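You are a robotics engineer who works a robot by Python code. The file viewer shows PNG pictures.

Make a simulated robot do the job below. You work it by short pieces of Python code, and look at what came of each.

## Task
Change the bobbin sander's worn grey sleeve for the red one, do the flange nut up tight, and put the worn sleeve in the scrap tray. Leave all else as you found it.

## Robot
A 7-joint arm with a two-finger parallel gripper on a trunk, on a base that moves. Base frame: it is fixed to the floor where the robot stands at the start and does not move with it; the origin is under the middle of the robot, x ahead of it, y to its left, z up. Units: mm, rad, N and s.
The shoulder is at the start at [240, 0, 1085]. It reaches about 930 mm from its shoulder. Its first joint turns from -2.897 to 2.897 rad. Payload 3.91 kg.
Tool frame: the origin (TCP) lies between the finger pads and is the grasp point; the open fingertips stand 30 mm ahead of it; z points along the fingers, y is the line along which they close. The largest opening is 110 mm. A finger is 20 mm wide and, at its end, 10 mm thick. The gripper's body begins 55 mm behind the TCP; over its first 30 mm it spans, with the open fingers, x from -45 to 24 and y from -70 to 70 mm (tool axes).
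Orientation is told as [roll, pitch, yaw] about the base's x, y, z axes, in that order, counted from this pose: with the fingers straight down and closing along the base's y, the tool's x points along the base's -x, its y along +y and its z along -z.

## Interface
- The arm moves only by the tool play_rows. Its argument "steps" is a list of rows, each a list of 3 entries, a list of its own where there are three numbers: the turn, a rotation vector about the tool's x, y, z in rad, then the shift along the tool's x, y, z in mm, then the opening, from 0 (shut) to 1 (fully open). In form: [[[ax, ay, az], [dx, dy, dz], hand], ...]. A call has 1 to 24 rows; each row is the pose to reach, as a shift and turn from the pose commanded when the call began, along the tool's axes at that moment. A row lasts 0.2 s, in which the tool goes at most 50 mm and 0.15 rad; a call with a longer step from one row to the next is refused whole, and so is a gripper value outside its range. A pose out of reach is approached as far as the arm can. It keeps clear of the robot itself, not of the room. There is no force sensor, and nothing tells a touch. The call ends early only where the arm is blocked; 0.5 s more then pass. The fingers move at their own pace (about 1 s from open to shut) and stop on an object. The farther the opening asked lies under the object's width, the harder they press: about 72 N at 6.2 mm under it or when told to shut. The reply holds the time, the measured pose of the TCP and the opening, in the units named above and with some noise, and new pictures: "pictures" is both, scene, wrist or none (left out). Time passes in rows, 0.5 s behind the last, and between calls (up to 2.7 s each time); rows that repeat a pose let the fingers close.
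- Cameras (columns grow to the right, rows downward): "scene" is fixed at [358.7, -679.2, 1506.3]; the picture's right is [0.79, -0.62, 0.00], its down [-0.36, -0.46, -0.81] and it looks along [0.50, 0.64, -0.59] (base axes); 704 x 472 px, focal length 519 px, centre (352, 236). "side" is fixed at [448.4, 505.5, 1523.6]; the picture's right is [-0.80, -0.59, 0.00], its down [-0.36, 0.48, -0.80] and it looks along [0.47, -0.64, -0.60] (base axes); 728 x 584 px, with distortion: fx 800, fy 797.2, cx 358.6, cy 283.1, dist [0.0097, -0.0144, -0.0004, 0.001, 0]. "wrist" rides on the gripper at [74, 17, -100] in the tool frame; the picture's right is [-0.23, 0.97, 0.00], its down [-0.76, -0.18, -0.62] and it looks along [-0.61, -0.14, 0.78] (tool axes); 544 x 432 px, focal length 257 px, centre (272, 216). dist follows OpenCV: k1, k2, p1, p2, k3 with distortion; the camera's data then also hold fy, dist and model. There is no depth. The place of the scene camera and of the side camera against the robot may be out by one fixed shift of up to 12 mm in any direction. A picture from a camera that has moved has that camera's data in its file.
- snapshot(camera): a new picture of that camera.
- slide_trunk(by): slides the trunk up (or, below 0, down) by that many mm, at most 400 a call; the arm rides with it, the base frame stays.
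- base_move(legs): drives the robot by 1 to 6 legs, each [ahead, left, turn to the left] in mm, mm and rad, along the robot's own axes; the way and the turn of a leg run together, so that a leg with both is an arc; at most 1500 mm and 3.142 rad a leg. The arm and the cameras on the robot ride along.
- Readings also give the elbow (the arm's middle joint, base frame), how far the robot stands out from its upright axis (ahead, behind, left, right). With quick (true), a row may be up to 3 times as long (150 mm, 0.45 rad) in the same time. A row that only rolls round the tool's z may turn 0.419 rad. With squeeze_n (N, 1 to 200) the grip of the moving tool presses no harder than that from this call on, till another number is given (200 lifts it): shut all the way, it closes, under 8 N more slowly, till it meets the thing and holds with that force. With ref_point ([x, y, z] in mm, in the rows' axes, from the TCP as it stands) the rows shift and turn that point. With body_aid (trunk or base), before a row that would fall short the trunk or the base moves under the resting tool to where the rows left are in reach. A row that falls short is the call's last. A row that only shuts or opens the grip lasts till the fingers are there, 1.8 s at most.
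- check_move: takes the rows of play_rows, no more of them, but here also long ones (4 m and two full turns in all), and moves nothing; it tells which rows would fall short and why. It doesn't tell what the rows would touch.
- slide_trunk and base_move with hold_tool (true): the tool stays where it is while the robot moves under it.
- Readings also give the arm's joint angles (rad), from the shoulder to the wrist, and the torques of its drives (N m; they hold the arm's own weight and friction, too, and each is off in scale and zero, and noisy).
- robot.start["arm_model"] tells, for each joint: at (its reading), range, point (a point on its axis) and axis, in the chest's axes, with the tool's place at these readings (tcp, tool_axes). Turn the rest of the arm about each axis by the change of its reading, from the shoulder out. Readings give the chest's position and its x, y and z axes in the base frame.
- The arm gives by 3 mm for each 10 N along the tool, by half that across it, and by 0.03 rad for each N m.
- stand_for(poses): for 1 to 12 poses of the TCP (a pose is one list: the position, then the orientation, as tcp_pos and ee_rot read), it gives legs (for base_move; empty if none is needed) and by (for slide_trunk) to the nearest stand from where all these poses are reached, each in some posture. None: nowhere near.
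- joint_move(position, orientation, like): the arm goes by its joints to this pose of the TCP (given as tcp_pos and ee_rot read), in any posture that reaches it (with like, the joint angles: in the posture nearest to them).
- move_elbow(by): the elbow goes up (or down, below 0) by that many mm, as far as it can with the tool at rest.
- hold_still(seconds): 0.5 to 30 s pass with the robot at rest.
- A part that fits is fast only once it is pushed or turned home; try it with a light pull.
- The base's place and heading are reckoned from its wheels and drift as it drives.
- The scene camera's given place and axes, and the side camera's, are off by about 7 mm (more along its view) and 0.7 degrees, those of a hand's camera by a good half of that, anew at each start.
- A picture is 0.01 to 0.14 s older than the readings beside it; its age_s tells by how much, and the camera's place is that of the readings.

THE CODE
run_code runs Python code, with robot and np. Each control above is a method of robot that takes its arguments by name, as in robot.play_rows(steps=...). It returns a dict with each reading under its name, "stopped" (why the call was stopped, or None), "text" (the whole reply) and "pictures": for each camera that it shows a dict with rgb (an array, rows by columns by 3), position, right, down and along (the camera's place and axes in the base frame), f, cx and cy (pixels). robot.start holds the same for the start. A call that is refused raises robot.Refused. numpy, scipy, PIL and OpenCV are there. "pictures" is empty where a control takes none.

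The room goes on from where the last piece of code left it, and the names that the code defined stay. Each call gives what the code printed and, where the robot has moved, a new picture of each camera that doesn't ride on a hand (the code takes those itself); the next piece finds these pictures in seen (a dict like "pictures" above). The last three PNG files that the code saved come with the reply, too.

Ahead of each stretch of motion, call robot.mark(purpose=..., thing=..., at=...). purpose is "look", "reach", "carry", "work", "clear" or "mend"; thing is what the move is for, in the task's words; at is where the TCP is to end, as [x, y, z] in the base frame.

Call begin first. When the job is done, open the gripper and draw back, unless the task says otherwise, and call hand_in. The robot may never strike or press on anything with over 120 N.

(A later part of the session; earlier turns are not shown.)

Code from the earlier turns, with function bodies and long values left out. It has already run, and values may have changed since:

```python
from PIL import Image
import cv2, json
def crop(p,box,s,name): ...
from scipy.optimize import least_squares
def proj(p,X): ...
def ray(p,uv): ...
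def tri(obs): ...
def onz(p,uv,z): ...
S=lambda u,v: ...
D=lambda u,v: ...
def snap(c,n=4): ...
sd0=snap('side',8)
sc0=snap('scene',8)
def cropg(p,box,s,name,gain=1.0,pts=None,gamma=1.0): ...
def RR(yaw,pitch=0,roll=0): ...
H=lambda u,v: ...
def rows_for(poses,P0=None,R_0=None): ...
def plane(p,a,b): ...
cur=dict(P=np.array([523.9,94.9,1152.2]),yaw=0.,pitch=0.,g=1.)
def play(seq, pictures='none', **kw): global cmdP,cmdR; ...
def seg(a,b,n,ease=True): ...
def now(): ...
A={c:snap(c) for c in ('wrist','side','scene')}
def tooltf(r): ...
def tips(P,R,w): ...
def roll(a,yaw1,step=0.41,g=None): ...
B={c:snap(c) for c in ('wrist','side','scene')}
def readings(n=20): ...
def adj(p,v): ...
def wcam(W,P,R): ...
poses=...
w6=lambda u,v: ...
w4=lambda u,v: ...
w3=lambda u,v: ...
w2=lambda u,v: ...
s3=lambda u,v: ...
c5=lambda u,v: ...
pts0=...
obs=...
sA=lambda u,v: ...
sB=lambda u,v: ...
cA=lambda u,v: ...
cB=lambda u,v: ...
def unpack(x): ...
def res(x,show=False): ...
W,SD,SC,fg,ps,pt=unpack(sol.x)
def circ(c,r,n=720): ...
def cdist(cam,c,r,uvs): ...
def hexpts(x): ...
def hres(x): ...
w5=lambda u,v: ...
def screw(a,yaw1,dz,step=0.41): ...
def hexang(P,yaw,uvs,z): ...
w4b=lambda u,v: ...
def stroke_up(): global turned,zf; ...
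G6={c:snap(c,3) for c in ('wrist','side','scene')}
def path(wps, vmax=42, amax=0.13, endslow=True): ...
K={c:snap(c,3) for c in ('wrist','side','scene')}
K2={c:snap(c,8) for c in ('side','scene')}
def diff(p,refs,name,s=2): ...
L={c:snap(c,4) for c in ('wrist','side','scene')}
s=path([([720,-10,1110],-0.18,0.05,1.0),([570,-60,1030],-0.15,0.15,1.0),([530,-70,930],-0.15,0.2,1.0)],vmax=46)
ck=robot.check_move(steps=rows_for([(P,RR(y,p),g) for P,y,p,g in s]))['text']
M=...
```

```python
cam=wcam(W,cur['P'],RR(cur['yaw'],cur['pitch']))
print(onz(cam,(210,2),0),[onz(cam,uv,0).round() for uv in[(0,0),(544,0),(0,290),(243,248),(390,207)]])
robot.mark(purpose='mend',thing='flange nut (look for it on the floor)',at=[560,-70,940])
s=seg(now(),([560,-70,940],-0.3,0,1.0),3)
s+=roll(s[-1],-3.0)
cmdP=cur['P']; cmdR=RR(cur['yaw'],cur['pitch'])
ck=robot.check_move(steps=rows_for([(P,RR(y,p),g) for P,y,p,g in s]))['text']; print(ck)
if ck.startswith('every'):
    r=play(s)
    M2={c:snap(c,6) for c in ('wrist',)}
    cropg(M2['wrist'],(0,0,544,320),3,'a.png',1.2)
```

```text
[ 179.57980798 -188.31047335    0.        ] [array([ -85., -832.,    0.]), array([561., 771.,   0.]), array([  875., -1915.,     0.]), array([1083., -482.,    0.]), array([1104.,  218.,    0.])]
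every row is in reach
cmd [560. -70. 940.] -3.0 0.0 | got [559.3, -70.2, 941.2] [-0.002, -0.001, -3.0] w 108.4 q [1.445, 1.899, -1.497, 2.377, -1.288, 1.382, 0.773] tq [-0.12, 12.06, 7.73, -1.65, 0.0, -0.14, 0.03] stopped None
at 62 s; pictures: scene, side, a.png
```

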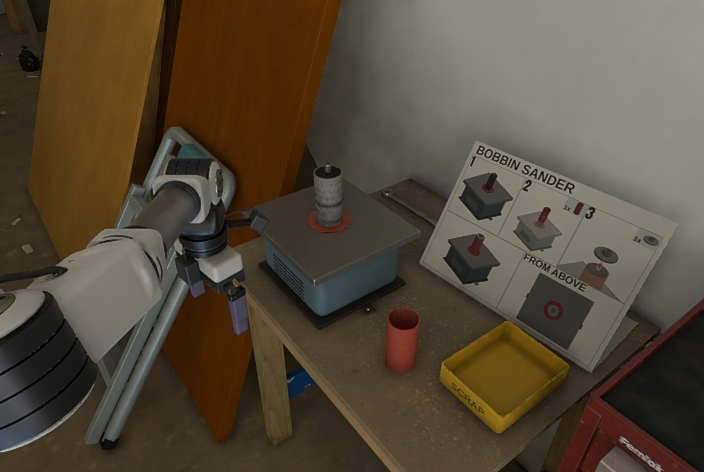

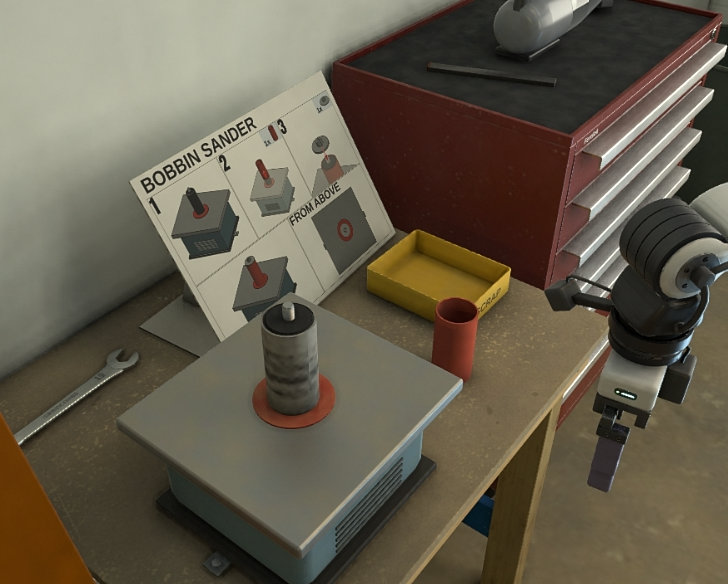

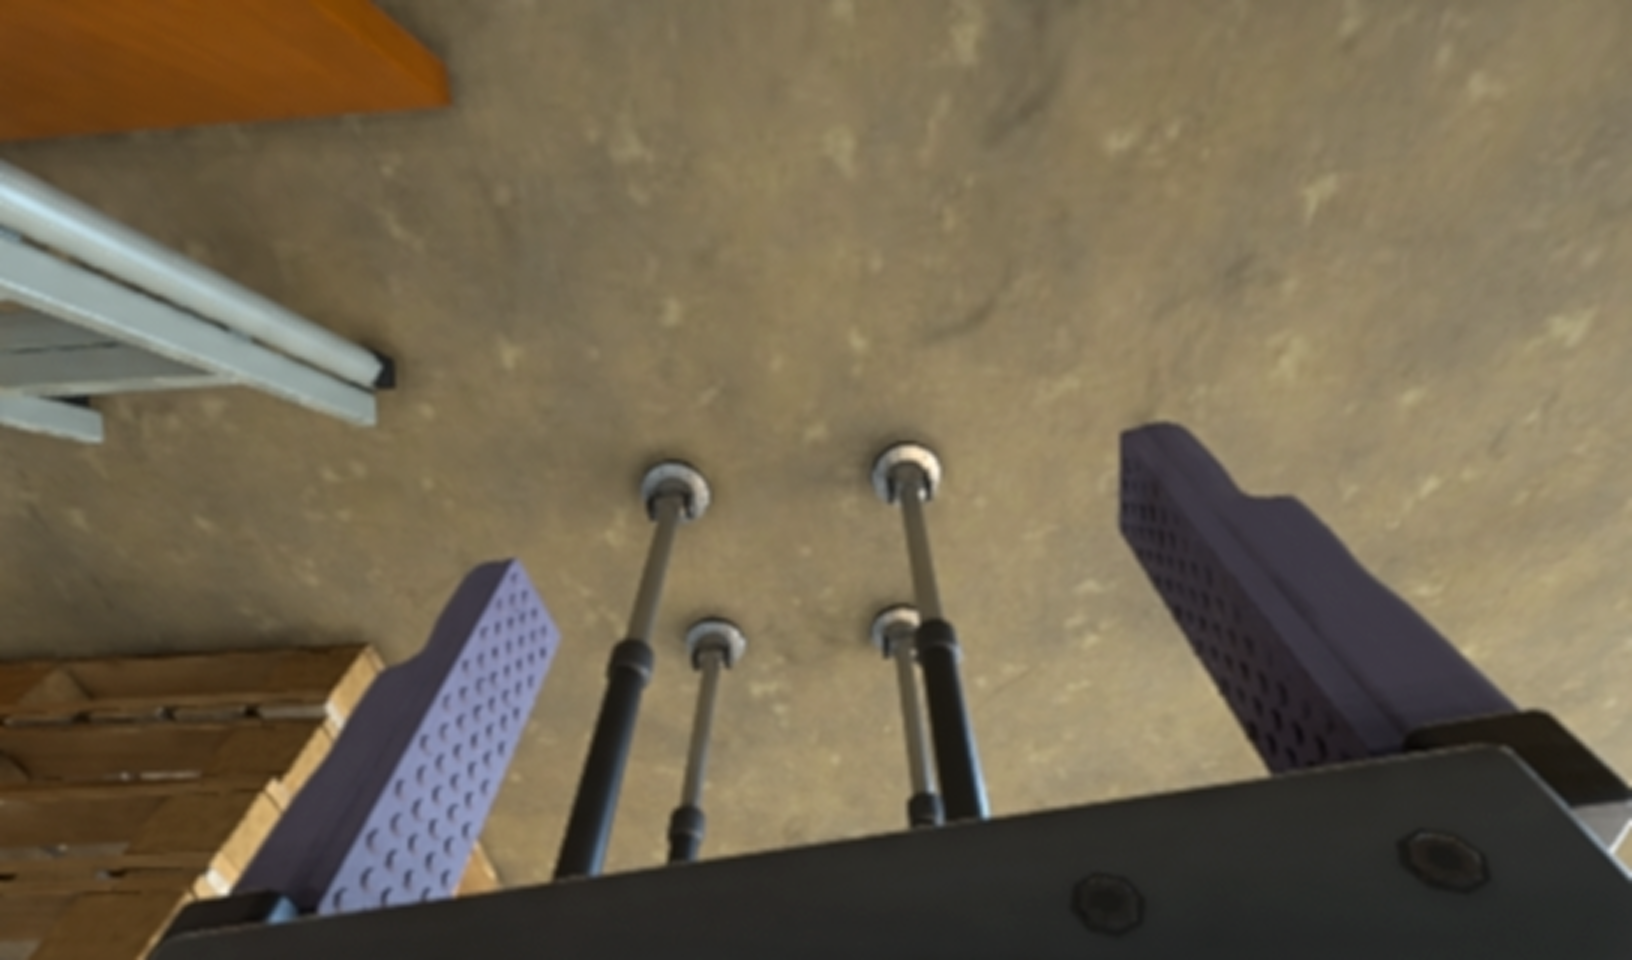

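```python
cropg(L['wrist'],(380,0,544,200),6,'a.png',3.0)
cropg(M['wrist'],(150,110,544,300),4,'b.png',1.8)
cropg(L['scene'],(0,200,400,472),4,'c.png',2.5)
camL=wcam(W,np.array([890,40,1130.]),RR(-0.15))
print([onz(camL,uv,0).round() for uv in[(427,0),(445,0),(427,122),(544,120),(544,80)]])
print([onz(camL,uv,737).round() for uv in[(427,0),(427,122),(410,130),(270,175),(220,187),(292,248),(400,222),(185,200)]])
```

```text
[array([1003.,  608.,    0.]), array([1027.,  669.,    0.]), array([1475.,  600.,    0.]), array([1669., 1113.,    0.]), array([1470., 1071.,    0.])]
[array([894., 282., 737.]), array([1081.,  279.,  737.]), array([1086.,  249.,  737.]), array([1077.,  -38.,  737.]), array([1064., -152.,  737.]), array([1307.,  -66.,  737.]), array([1319.,  212.,  737.]), array([1065., -245.,  737.])]
at 62 s; pictures: a.png, b.png, c.png
```

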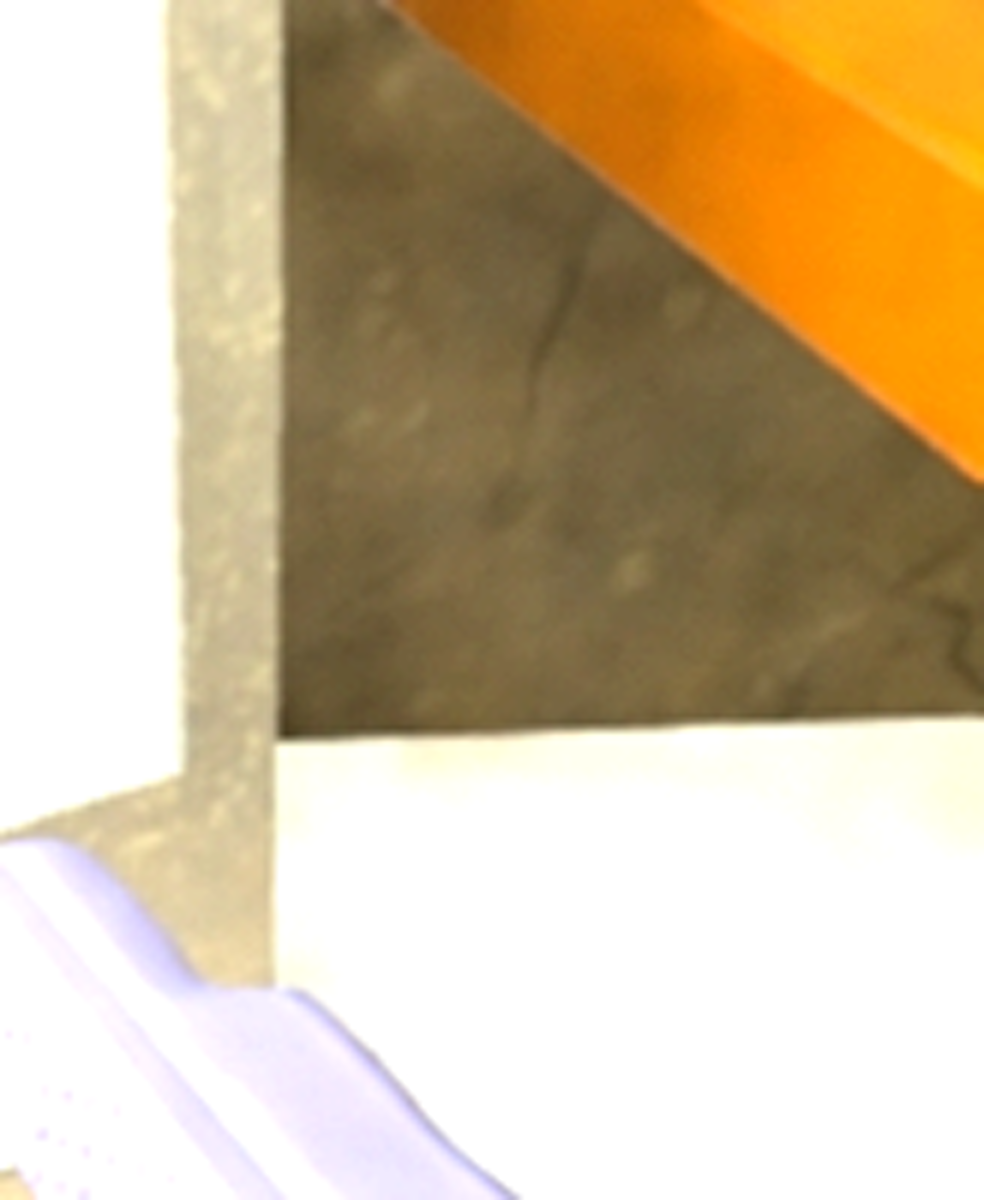

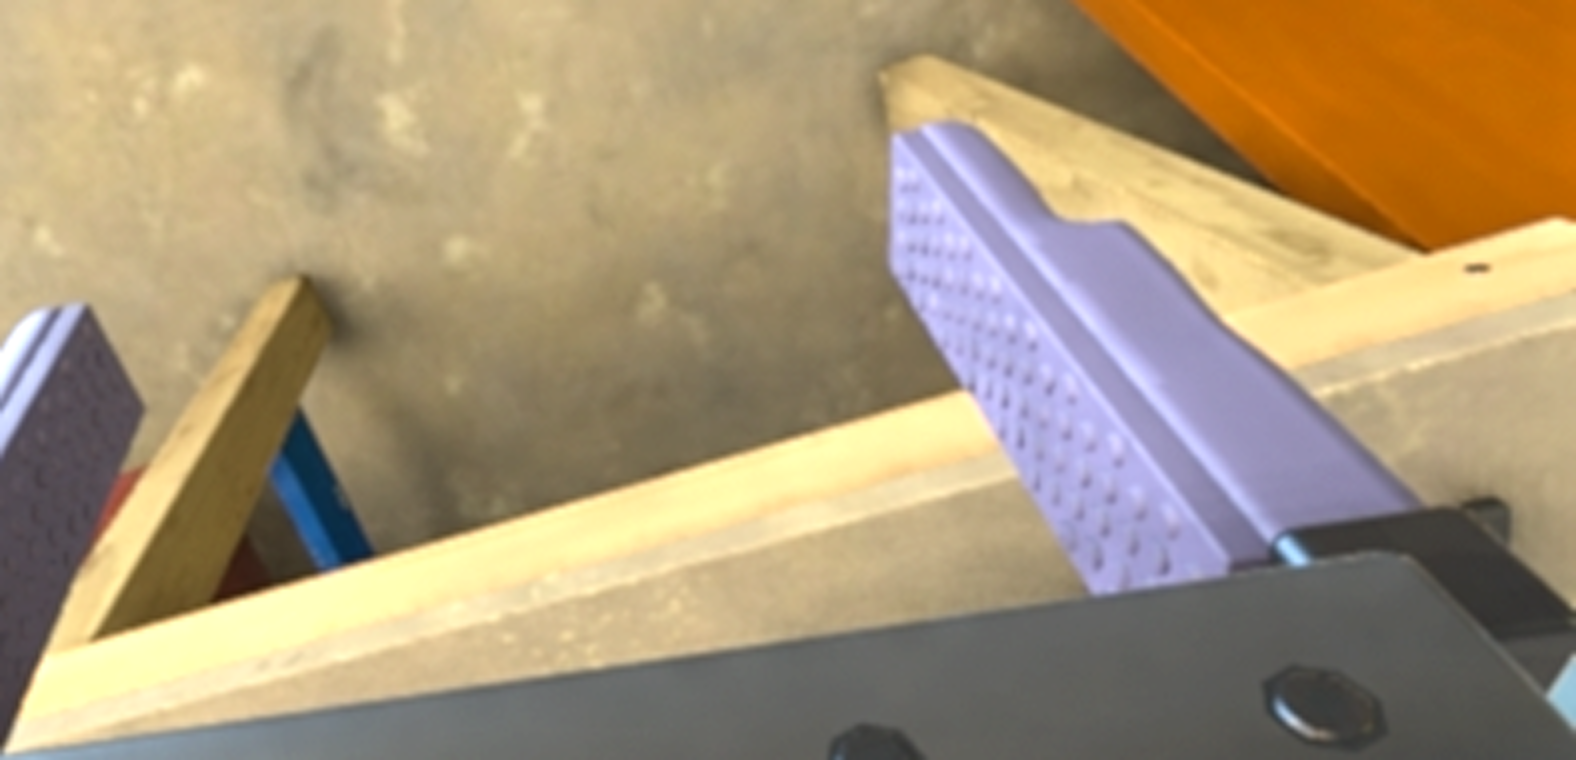

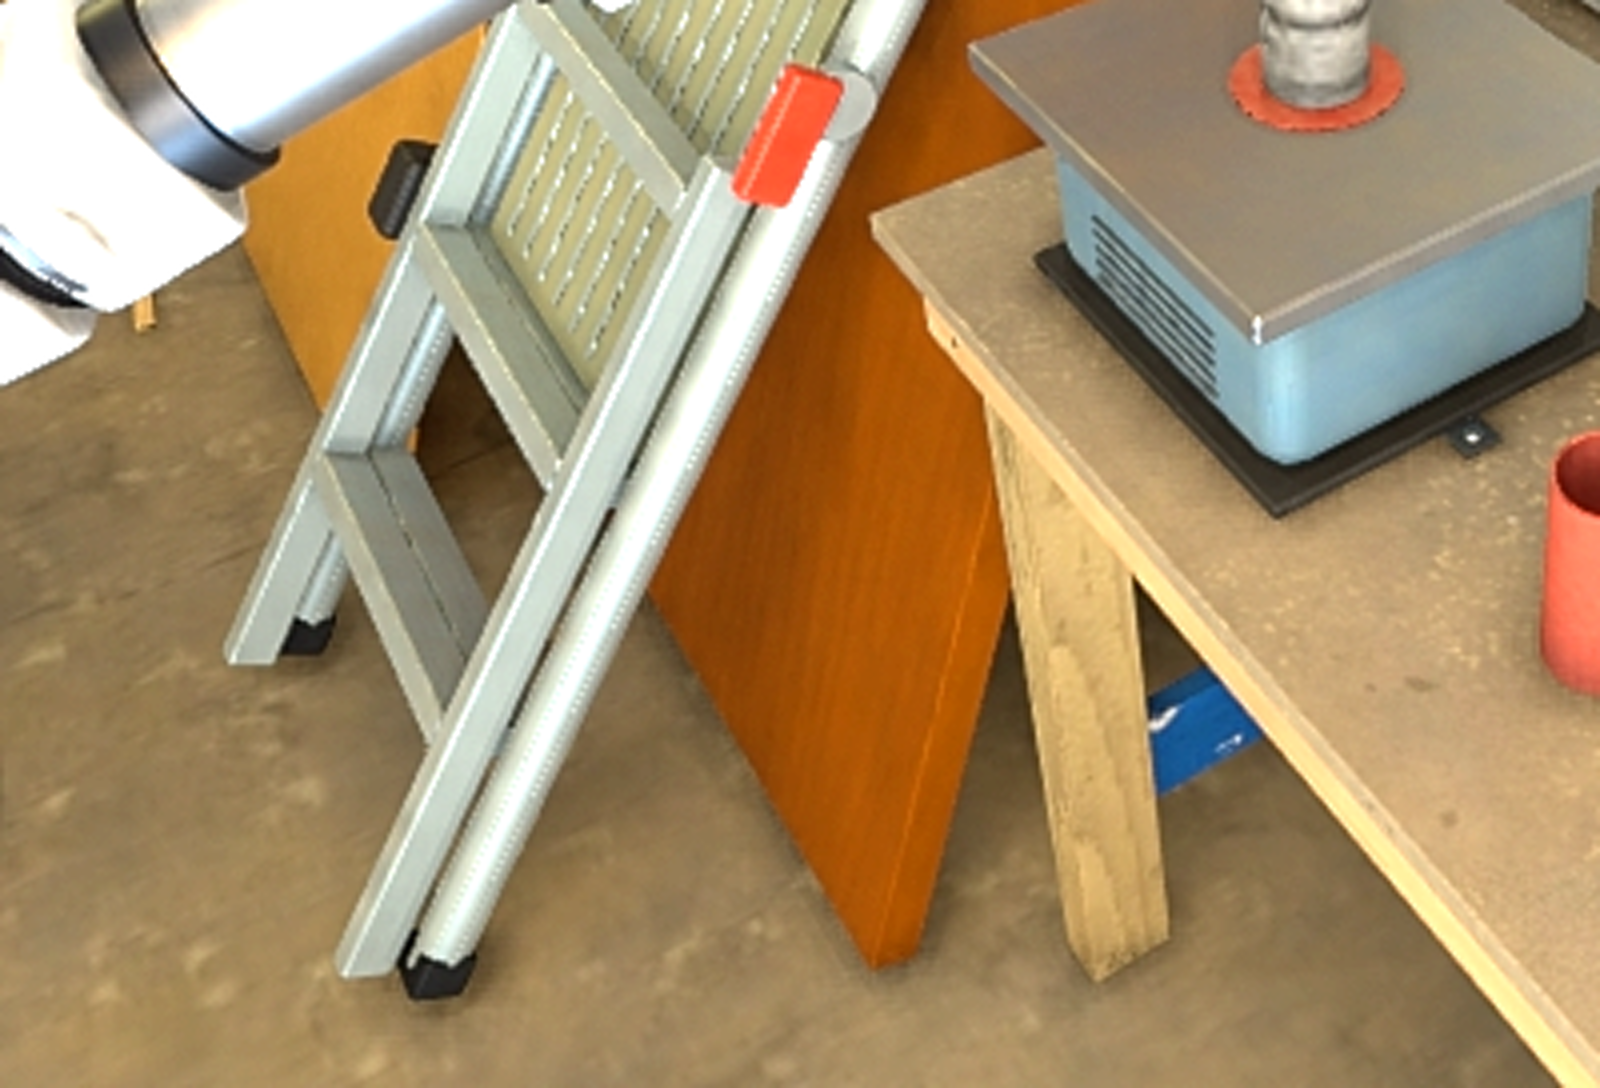

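```python
robot.mark(purpose='mend',thing='flange nut (look behind the sander)',at=[1030,70,1090])
s=path([([610,-55,1040],-3.0,0.12,1.0),([760,-10,1115],-3.03,0.35,0.9),([1030,70,1090],-3.1,0.7,0.75)],vmax=46)
cmdP=cur['P']; cmdR=RR(cur['yaw'],cur['pitch'])
ck=robot.check_move(steps=rows_for([(P,RR(y,p),g) for P,y,p,g in s]))['text']; print(ck,len(s))
if ck.startswith('every'):
    r=play(s)
    M3={c:snap(c,6) for c in ('wrist',)}
    cropg(M3['wrist'],(0,0,544,320),3,'a.png',1.3)
```

```text
every row is in reach 15
cmd [1030.   70. 1090.] -3.1 0.7 | got [1029.3, 68.5, 1090.7] [0.003, 0.701, -3.096] w 82.4 q [0.361, 1.812, -1.515, 0.888, -1.768, 1.154, 0.548] tq [-0.05, 23.62, 7.78, -0.57, -0.42, -0.59, -0.07] stopped None
at 66 s; pictures: scene, side, a.png
```

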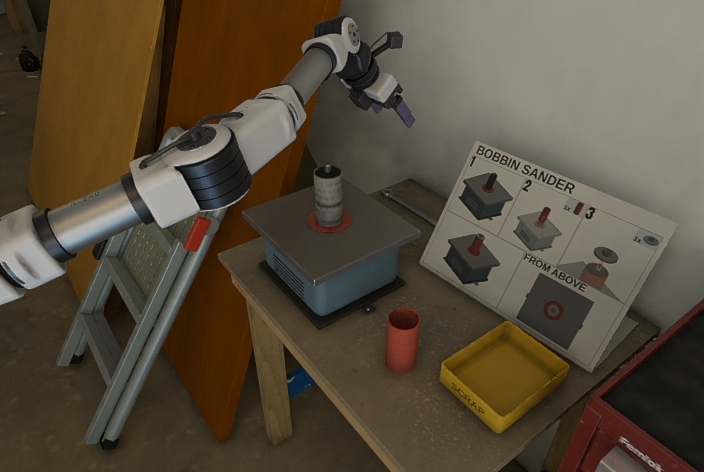

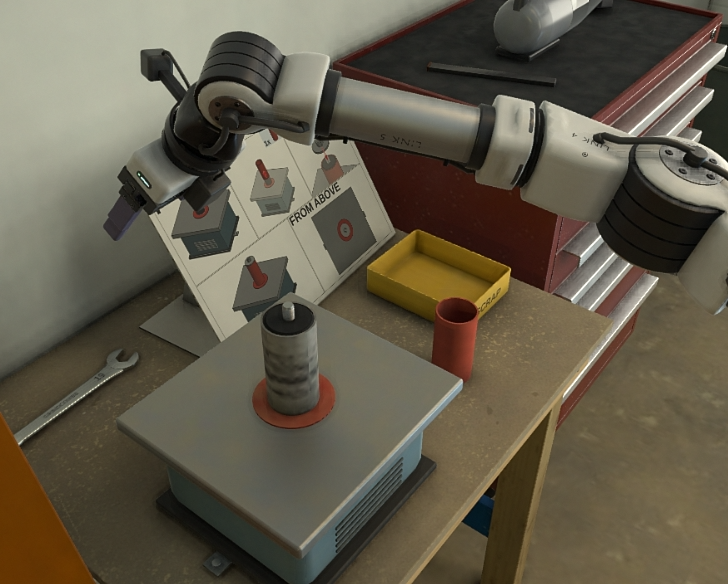

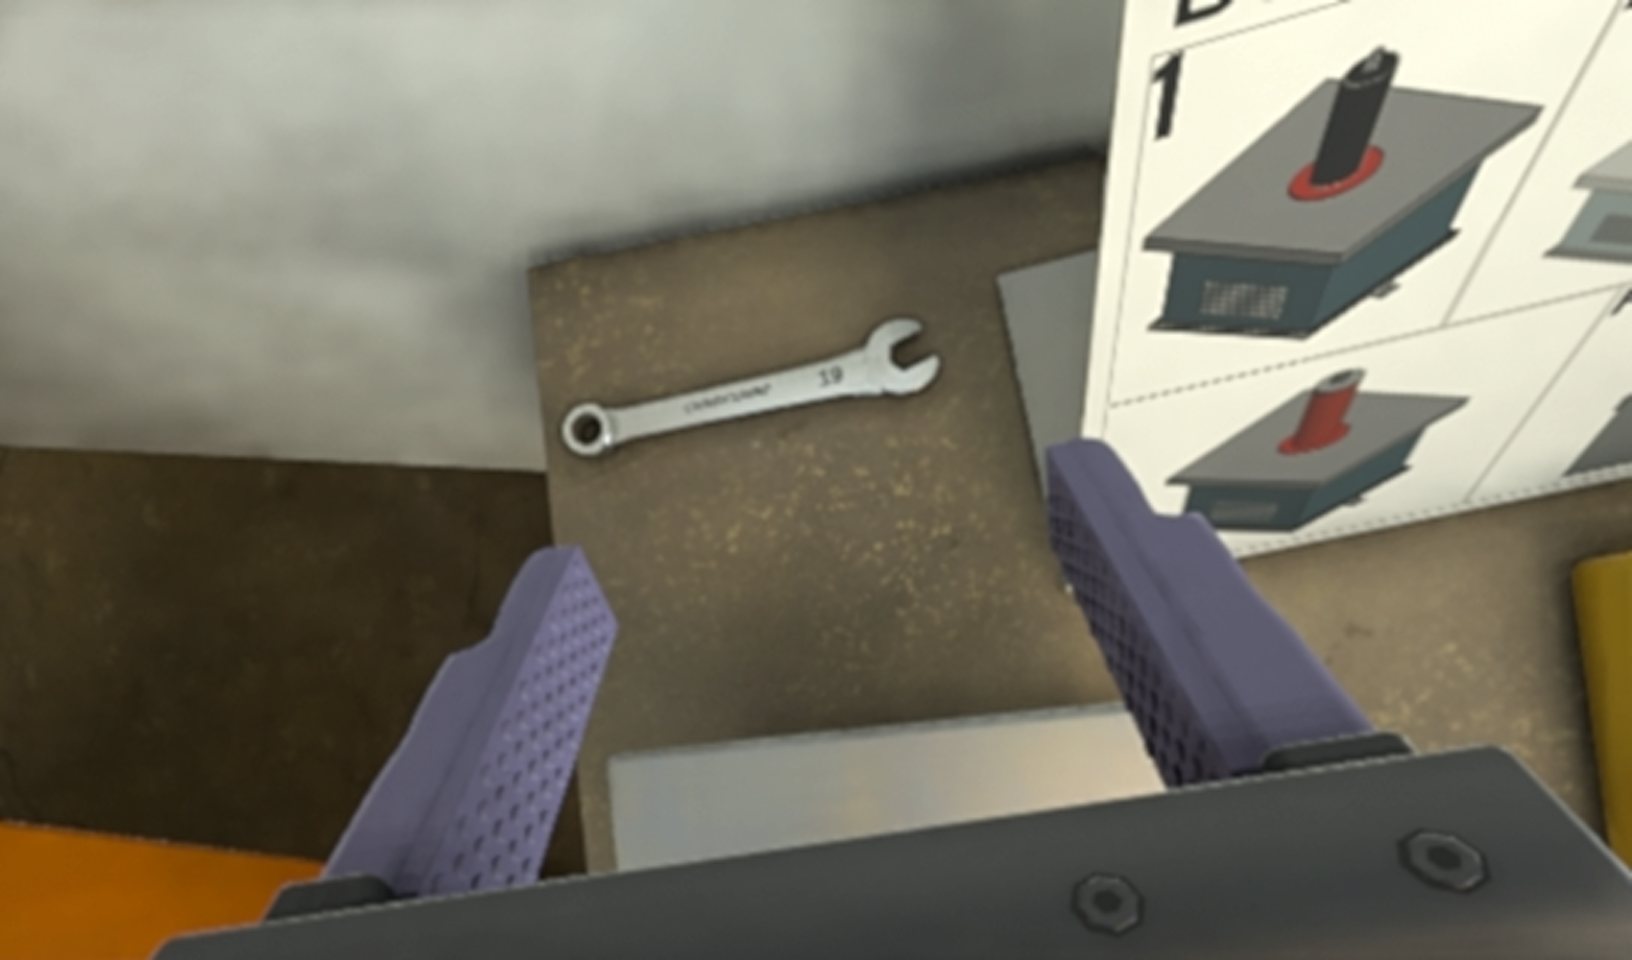

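```python
cropg(L['wrist'],(15,55,175,235),6,'a.png',1.4)
cropg(K['wrist'],(0,90,150,290),6,'b.png',1.3)
cropg(L['wrist'],(230,5,330,130),9,'c.png',1.6)
```

```text
at 66 s; pictures: a.png, b.png, c.png
```

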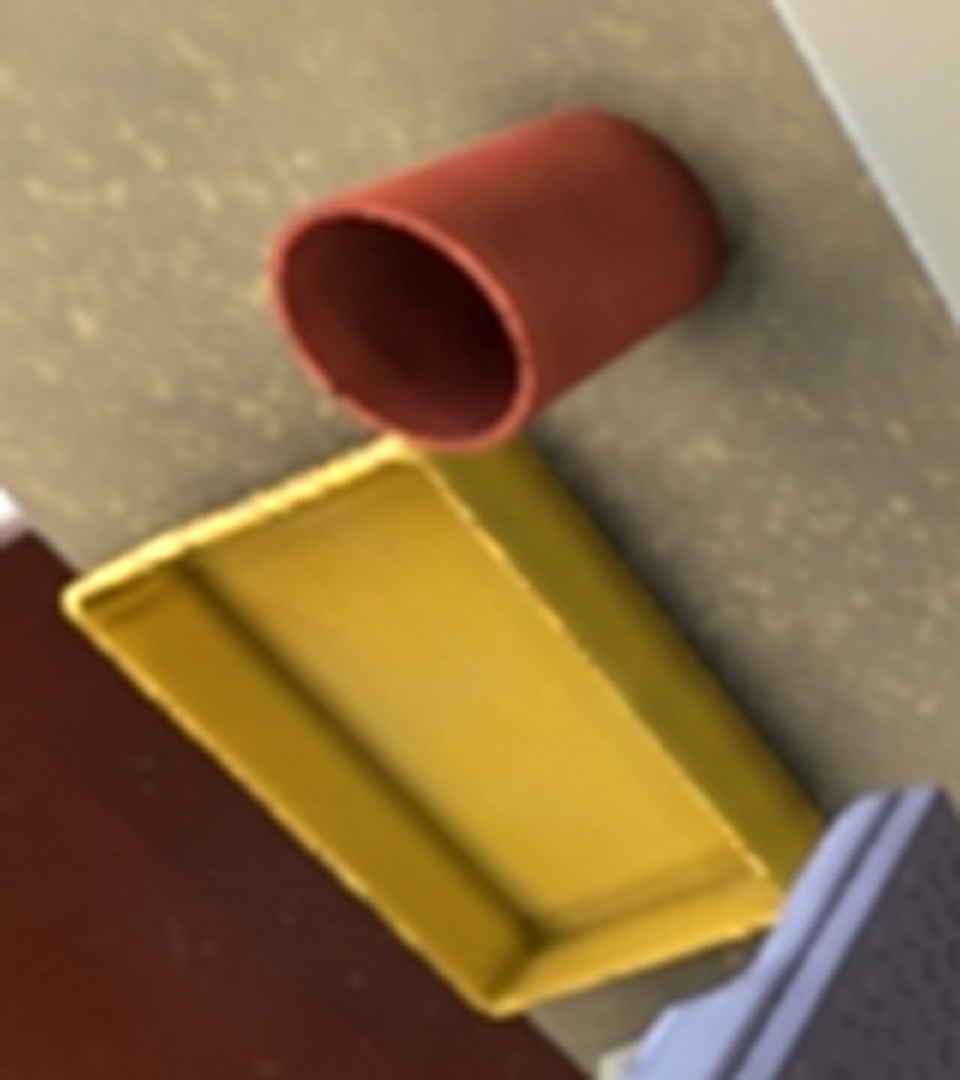

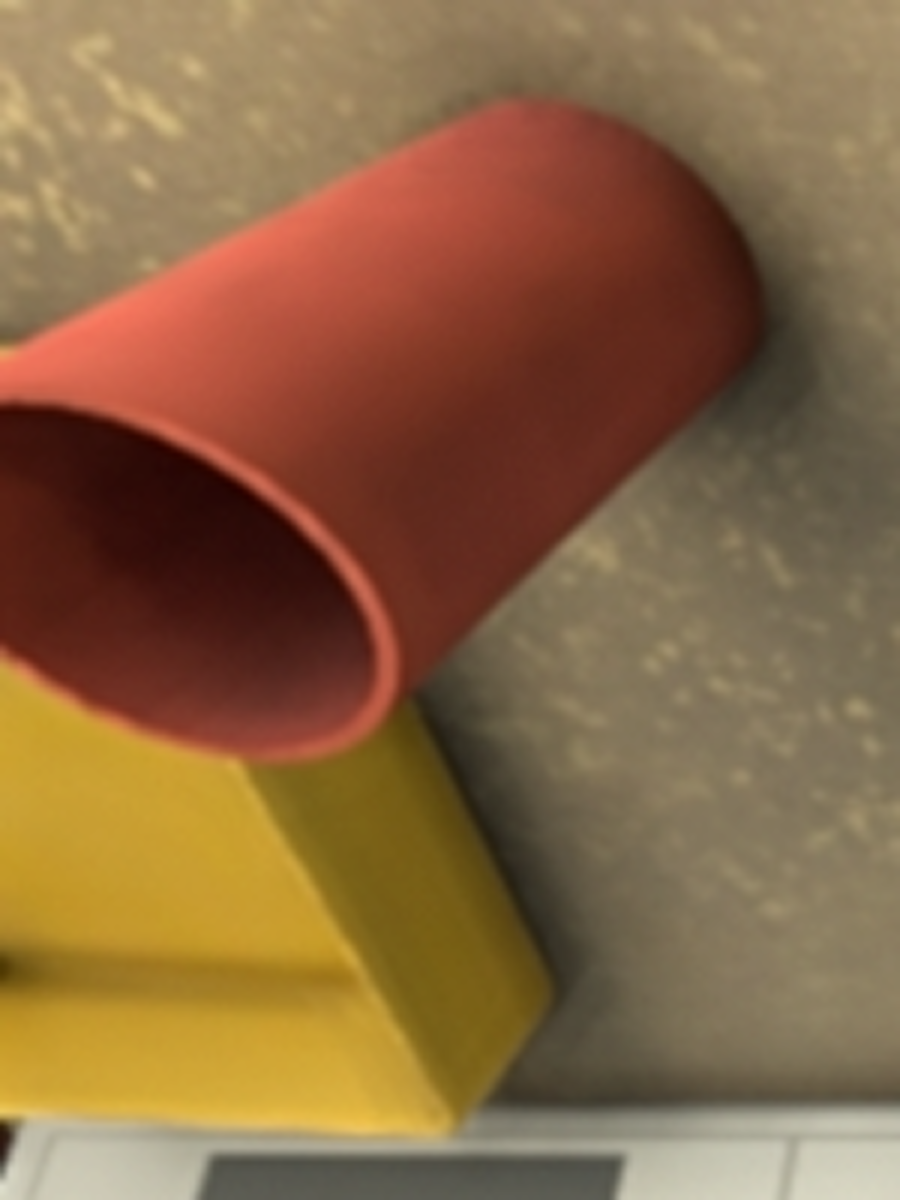

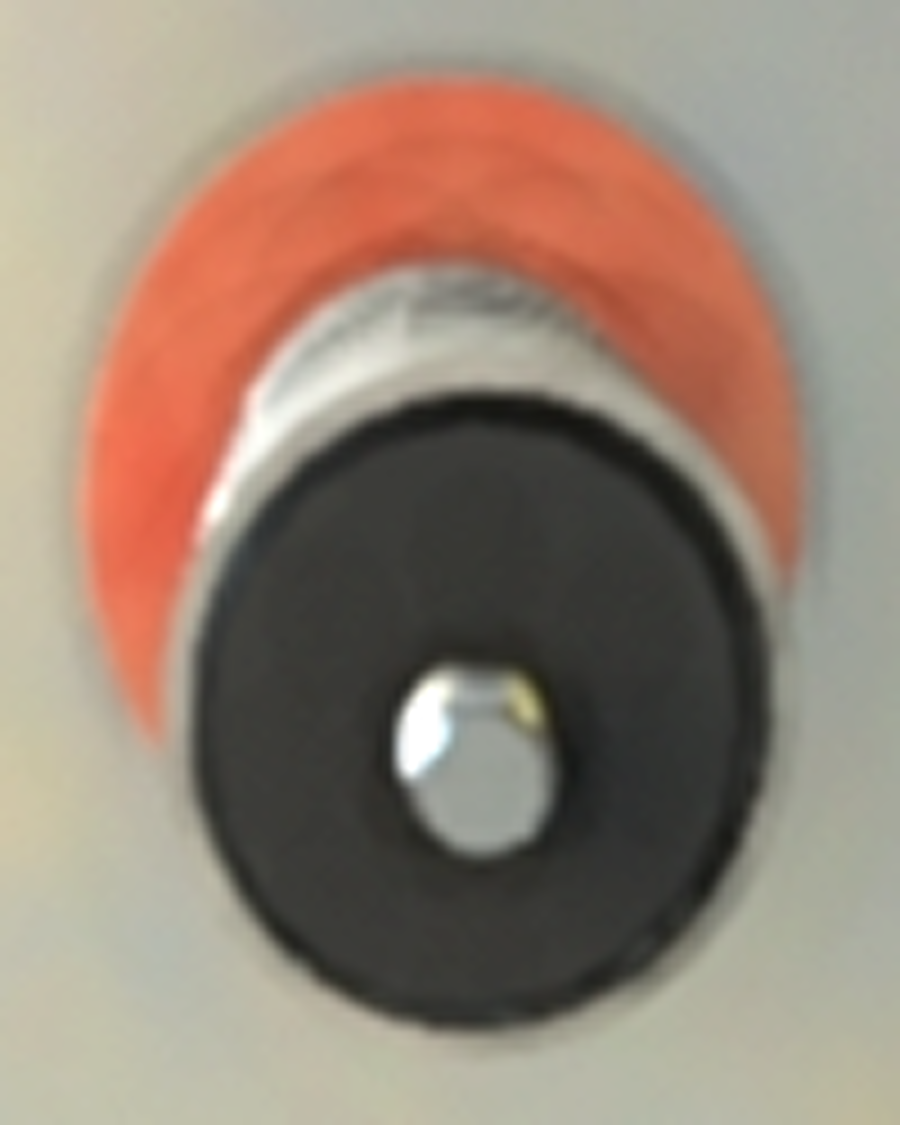

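```python
poses.update({'K':(np.array([779.9,-36.2,922.3]),RR(0.301,-0.001)),'L':(np.array([890.1,38.9,1130.4]),RR(-0.15)),'M3':(np.array([1029.8,68.9,1090.3]),RR(-3.099,0.7))})
poses['A']=(np.array([872.1,48.9,1115.3]),RR(-2.094)); poses['B']=(np.array([868.3,55.6,1065.2]),RR(-5.236))
l6=lambda u,v:(15+u/6,55+v/6); k6=lambda u,v:(u/6,90+v/6); l9=lambda u,v:(230+u/9,5+v/9)
obs=[o for o in obs if not(o[0]=='tfl' and o[1]=='A')]
obs+=[('red','L',l6(403,328),.5),('tnr','L',l6(66,600),1),('tfr','L',l6(492,1015),1),('stud','L',l9(492,782),.3),('fl','L',w2(820,258),.7),('fr','L',w2(441,376),.7),
('tfl','K',k6(455,1133),1),('nr','K',w2(378,176),1),('fl','M3',(607/3,760/3),1),('wr','M3',(588/3,430/3),.5),('wr','sc',c5(787,212),.6),('cb','M3',(997/3,277/3),.6),('cb','sd',s3(104,142),.6),('cb','L',w2(598,460),.7)]
pts0.update(wr=[1207,240,742],cb=[1260,-20,738]); names=list(pts0)
x0=np.r_[np.zeros(21+6*len(poses)),np.array([pts0[k] for k in names],float).ravel()]
sol=least_squares(res,x0,loss='soft_l1'); print(np.abs(res(sol.x)).max())
W,SD,SC,fg,ps,pt=unpack(sol.x)
print(sol.x[:21+36].round(3)); print({k:v.round(1) for k,v in pt.items()}); print(W['position'])
cams={k:wcam(W,*ps[k]) for k in ps}; cams['sd']=SD; cams['sc']=SC
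ed={'K':[k6(400,665),k6(290,765),k6(100,712),k6(10,655),k6(360,748)],'L':[l6(270,290),l6(340,404),l6(462,452),l6(535,385),l6(305,215)],'sd':[D(513,570),D(771,578),D(642,493),D(642,658)],'sc':[S(91,142),S(249,150),S(170,89),S(170,205)]}
f=least_squares(lambda x:np.concatenate([cdist(cams[k],x[:3],x[3],ed[k]) for k in ed]),[826,-220,848,27.5]); print('red top',f.x,f.fun.round(1))
ed={'K':[k6(540,98),k6(640,128),k6(725,205),k6(765,305)],'L':[l6(590,108),l6(680,155),l6(724,245)],'sc':[S(155,420),S(100,400),S(205,402)]}
f2=least_squares(lambda x:np.concatenate([cdist(cams[k],x[:3],f.x[3],ed[k]) for k in ed]),[826,-220,735]); print('red bottom',f2.x,f2.fun.round(1))
print(onz(SD,D(400,215),pt['tfr'][2]-42),onz(cams['L'],l6(535,940),pt['tfr'][2]-42), tri([(SD,D(400,215)),(cams['L'],l6(535,940))]))
```

```text
2.6403005212077346
[-1.700e-01 -1.768e+00  6.462e+00  1.000e-03  6.000e-03 -1.000e-03
 -1.601e+00  3.849e+00  6.090e-01 -1.100e-02 -1.000e-03 -3.000e-03
 -6.578e+00  2.421e+00  5.388e+00 -4.000e-03 -2.000e-03 -6.000e-03
 -5.170e-01  8.490e-01 -9.280e-01 -3.300e-02  9.000e-03 -1.700e-02
  0.000e+00 -2.000e-03  0.000e+00 -1.920e-01  8.500e-01  2.700e-02
  2.000e-03  5.000e-03  1.000e-03  3.870e-01 -2.470e-01  1.770e-01
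 -1.000e-03 -3.000e-03 -6.000e-03 -1.480e-01 -9.900e-02 -3.200e-02
  0.000e+00  0.000e+00  1.000e-03  6.400e-02 -1.000e-03 -1.160e-01
  2.000e-03  1.000e-03  7.000e-03 -3.000e-03 -1.510e-01 -6.000e-03
 -2.000e-03 -0.000e+00 -0.000e+00]
{'stud': array([ 868.1,   58.2, 1020.5]), 'nr': array([736.7, -77.4, 887.5]), 'nl': array([743.1, 197.9, 887.4]), 'fr': array([992.9, -83.3, 887.5]), 'fl': array([999.5, 193.5, 887.6]), 'red': array([ 826.5, -220.3,  847.6]), 'tfl': array([1028.2, -299. ,  782.1]), 'tfr': array([1027.5, -436. ,  780.1]), 'tnr': array([ 851.2, -430.3,  781. ]), 'card': array([1203.7,  -26.4, 1004.2]), 'wr': array([1198.1,  242.8,  744.3]), 'cb': array([1246.5,  -22.2,  738.9])}
[ 71.463484    16.23213174 -93.84455266]
red top [ 827.21813804 -220.83114831  847.83278544   27.88987893] [-1.   0.5 -0.4 -0.3  0.4  0.2  0.2  0.3  0.4 -0.4  0.1  0.3 -0.1  0.7
  0.3 -0.6  0.1  0.2]
red bottom [ 825.79429324 -221.27327453  736.36837777] [ 0.4  0.2 -0.3 -0.1 -0.4 -0.1  0.6  0.2  0.  -0.4]
[1024.82619509 -434.59792242  738.14440901] [1025.03764499 -438.0103002   738.14440901] (array([1025.6, -437.5,  737.1]), [[0.5, -0.5], [0.6, -0.1]])
at 66 s; pictures: none, as the robot has not moved
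```

```python
def go(s,**kw):
    global cmdP,cmdR
    cmdP=cur['P']; cmdR=RR(cur['yaw'],cur['pitch'])
    sub=s if len(s)<=24 else [s[i] for i in np.linspace(0,len(s)-1,24).round().astype(int)]
    ck=robot.check_move(steps=rows_for([(P,RR(y,p),g) for P,y,p,g in sub]))['text']
    if not ck.startswith('every'): raise Exception(ck)
    return play(s,**kw)
NA=np.array([868.1,58.6]); YS=-3.14; PS=0.35
robot.mark(purpose='reach',thing='worn grey sleeve',at=[*NA,985])
s=path([([920,62,1085],-3.13,0.46,0.72),([870,58.6,1055],YS,PS,0.72),([*NA,1020],YS,PS,0.72),([*NA,985],YS,PS,0.7)],vmax=40)
s+=[(s[-1][0],YS,PS,0.0)]
print([np.round(x[0]).tolist() for x in s])
r=go(s,squeeze_n=30)
Q={c:snap(c,3) for c in ('wrist','side','scene')}
cropg(Q['wrist'],(130,30,420,300),3,'a.png',1.3)
cropg(Q['side'],(230,230,360,430),5,'c.png',1.4)
```

```text
[[1014.0, 69.0, 1090.0], [985.0, 67.0, 1089.0], [949.0, 64.0, 1087.0], [912.0, 61.0, 1084.0], [879.0, 59.0, 1068.0], [869.0, 59.0, 1038.0], [868.0, 59.0, 1013.0], [868.0, 59.0, 995.0], [868.0, 59.0, 985.0], [868.0, 59.0, 985.0]]
cmd [868.1  58.6 985. ] -3.14 0.35 | got [868.0, 57.1, 987.5] [0.003, 0.352, -3.14] w 55.0 q [0.672, 1.768, -1.527, 1.529, -1.648, 1.398, 0.88] tq [-1.75, 19.07, 10.6, -1.0, -0.34, -0.65, -0.03] stopped None
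at 70 s; pictures: scene, side, a.png, c.png
```

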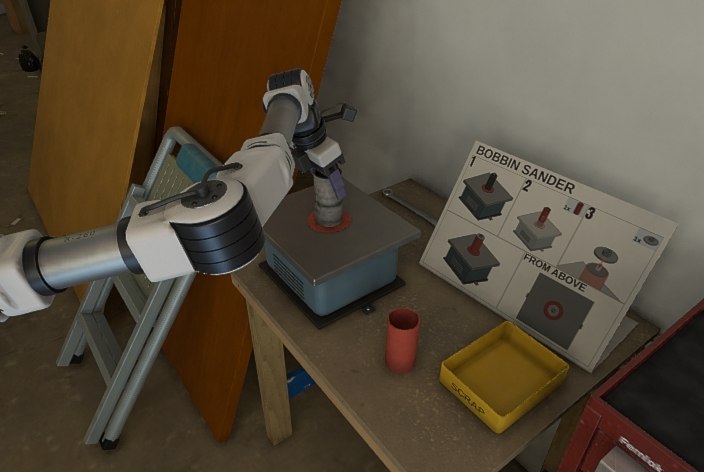

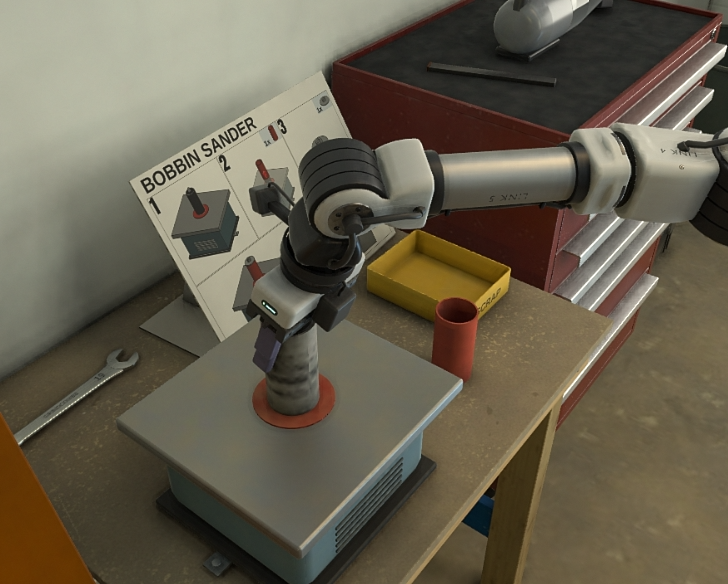

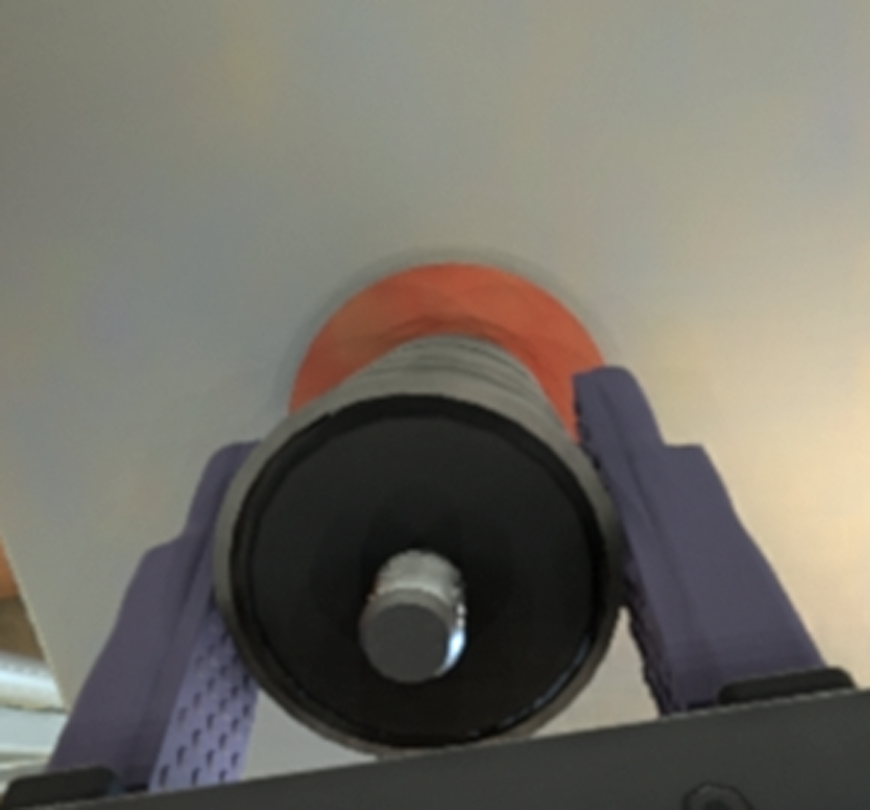

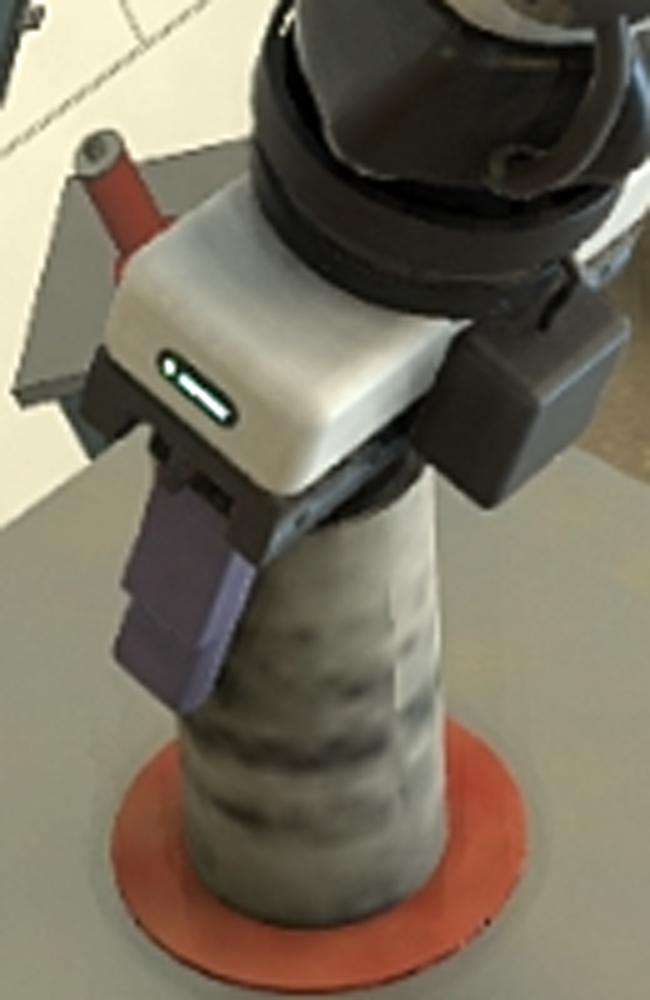

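```python
robot.mark(purpose='carry',thing='worn grey sleeve',at=[930,-366,834])
s=path([([*NA,1145],YS,PS,0)],vmax=24)
r=go(s)
Q2={c:snap(c,3) for c in ('wrist','side','scene')}
cropg(Q2['wrist'],(130,30,420,300),3,'a.png',1.3)
cropg(Q2['side'],(220,170,360,430),4,'c.png',1.4)
```

```text
cmd [ 868.1   58.6 1145. ] -3.14 0.35 | got [869.1, 58.0, 1145.0] [0.003, 0.352, -3.14] w 55.0 q [0.604, 1.967, -1.377, 1.295, -1.475, 1.595, 0.738] tq [-0.22, 19.17, 8.86, -1.99, -0.45, -0.3, -0.11] stopped None
at 72 s; pictures: scene, side, a.png, c.png
```

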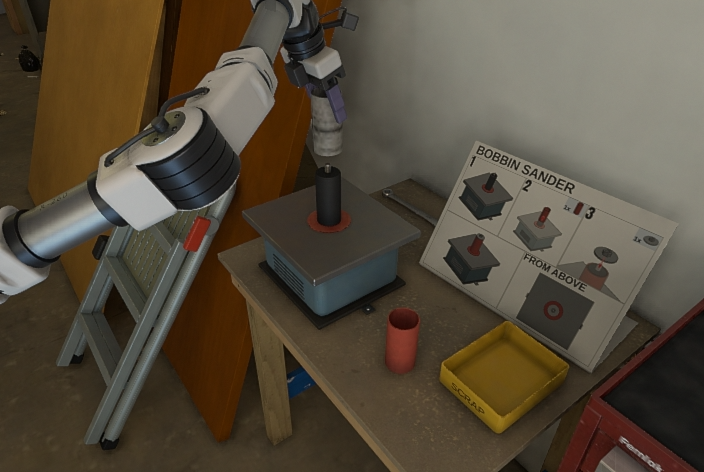

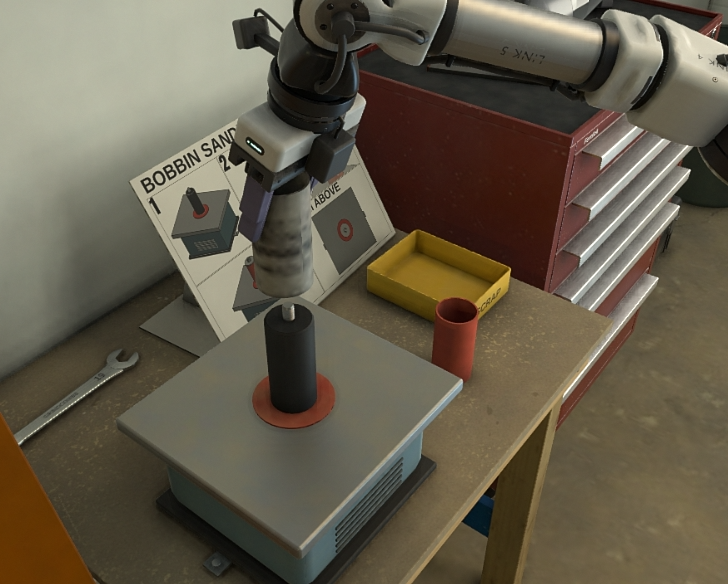

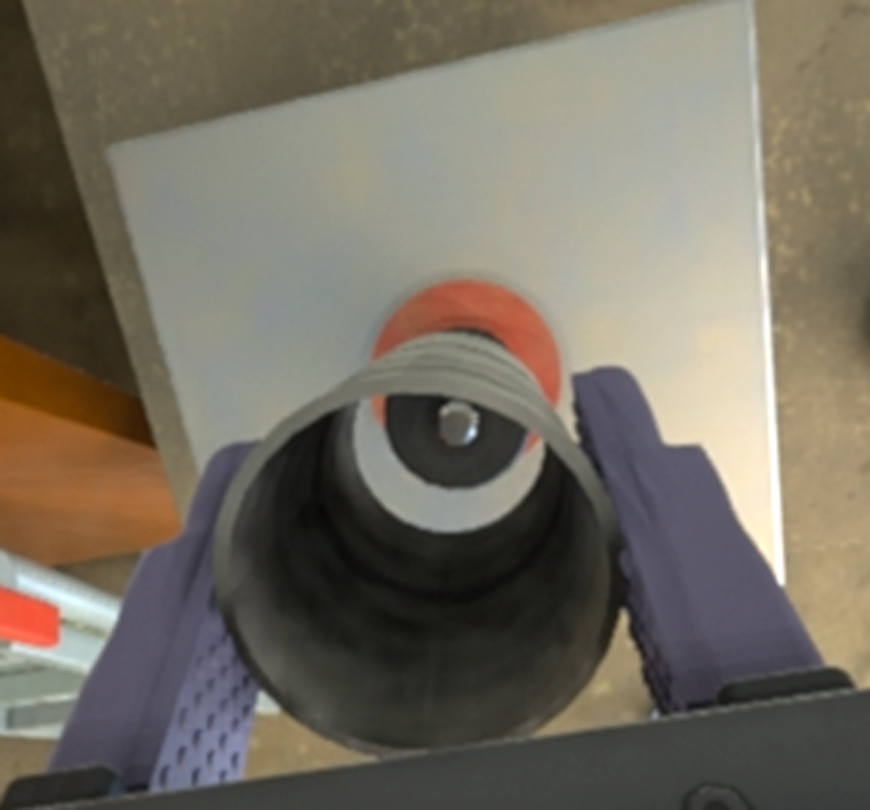

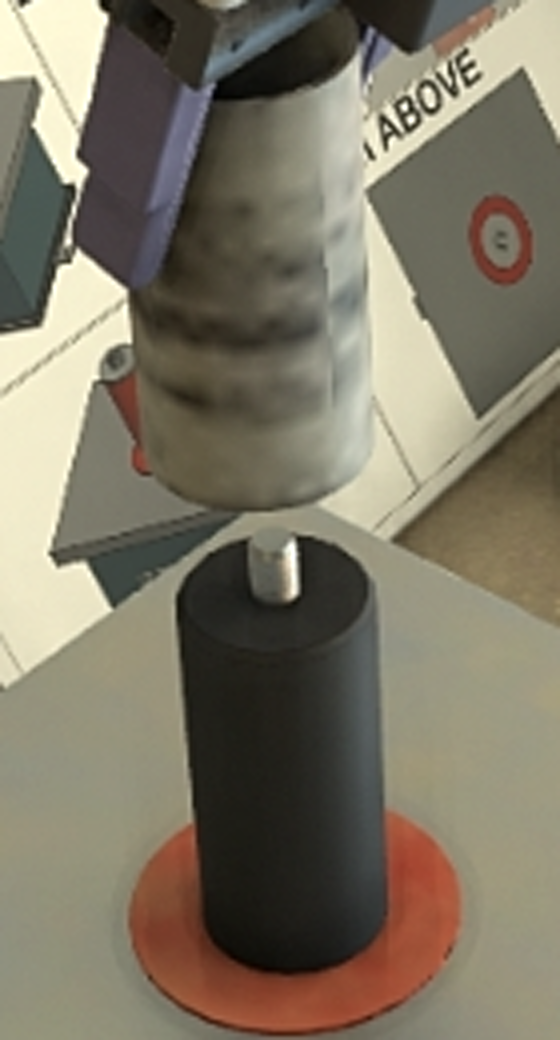

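```python
TR=np.array([912,-360.]); YT=-3.55
robot.mark(purpose='carry',thing='worn grey sleeve',at=[*TR,834])
s=path([([880,-130,1125],-3.3,PS,0),([906,-325,1020],-3.52,PS,0),([*TR,920],YT,PS,0),([*TR,834],YT,PS,0)],vmax=42)
r=go(s)
Q3={c:snap(c,3) for c in ('wrist','side','scene')}
cropg(Q3['wrist'],(0,0,544,320),2,'a.png',1.3)
cropg(Q3['scene'],(400,250,600,450),5,'b.png',1.6)
```

```text
cmd [ 912. -360.  834.] -3.55 0.35 | got [912.8, -361.7, 839.0] [0.003, 0.35, 2.738] w 55.0 q [0.88, 1.504, -1.611, 0.754, -1.693, 1.161, 0.307] tq [0.19, 19.82, 5.4, -0.7, -0.04, -0.11, -0.18] stopped None
at 76 s; pictures: scene, side, a.png, b.png
```

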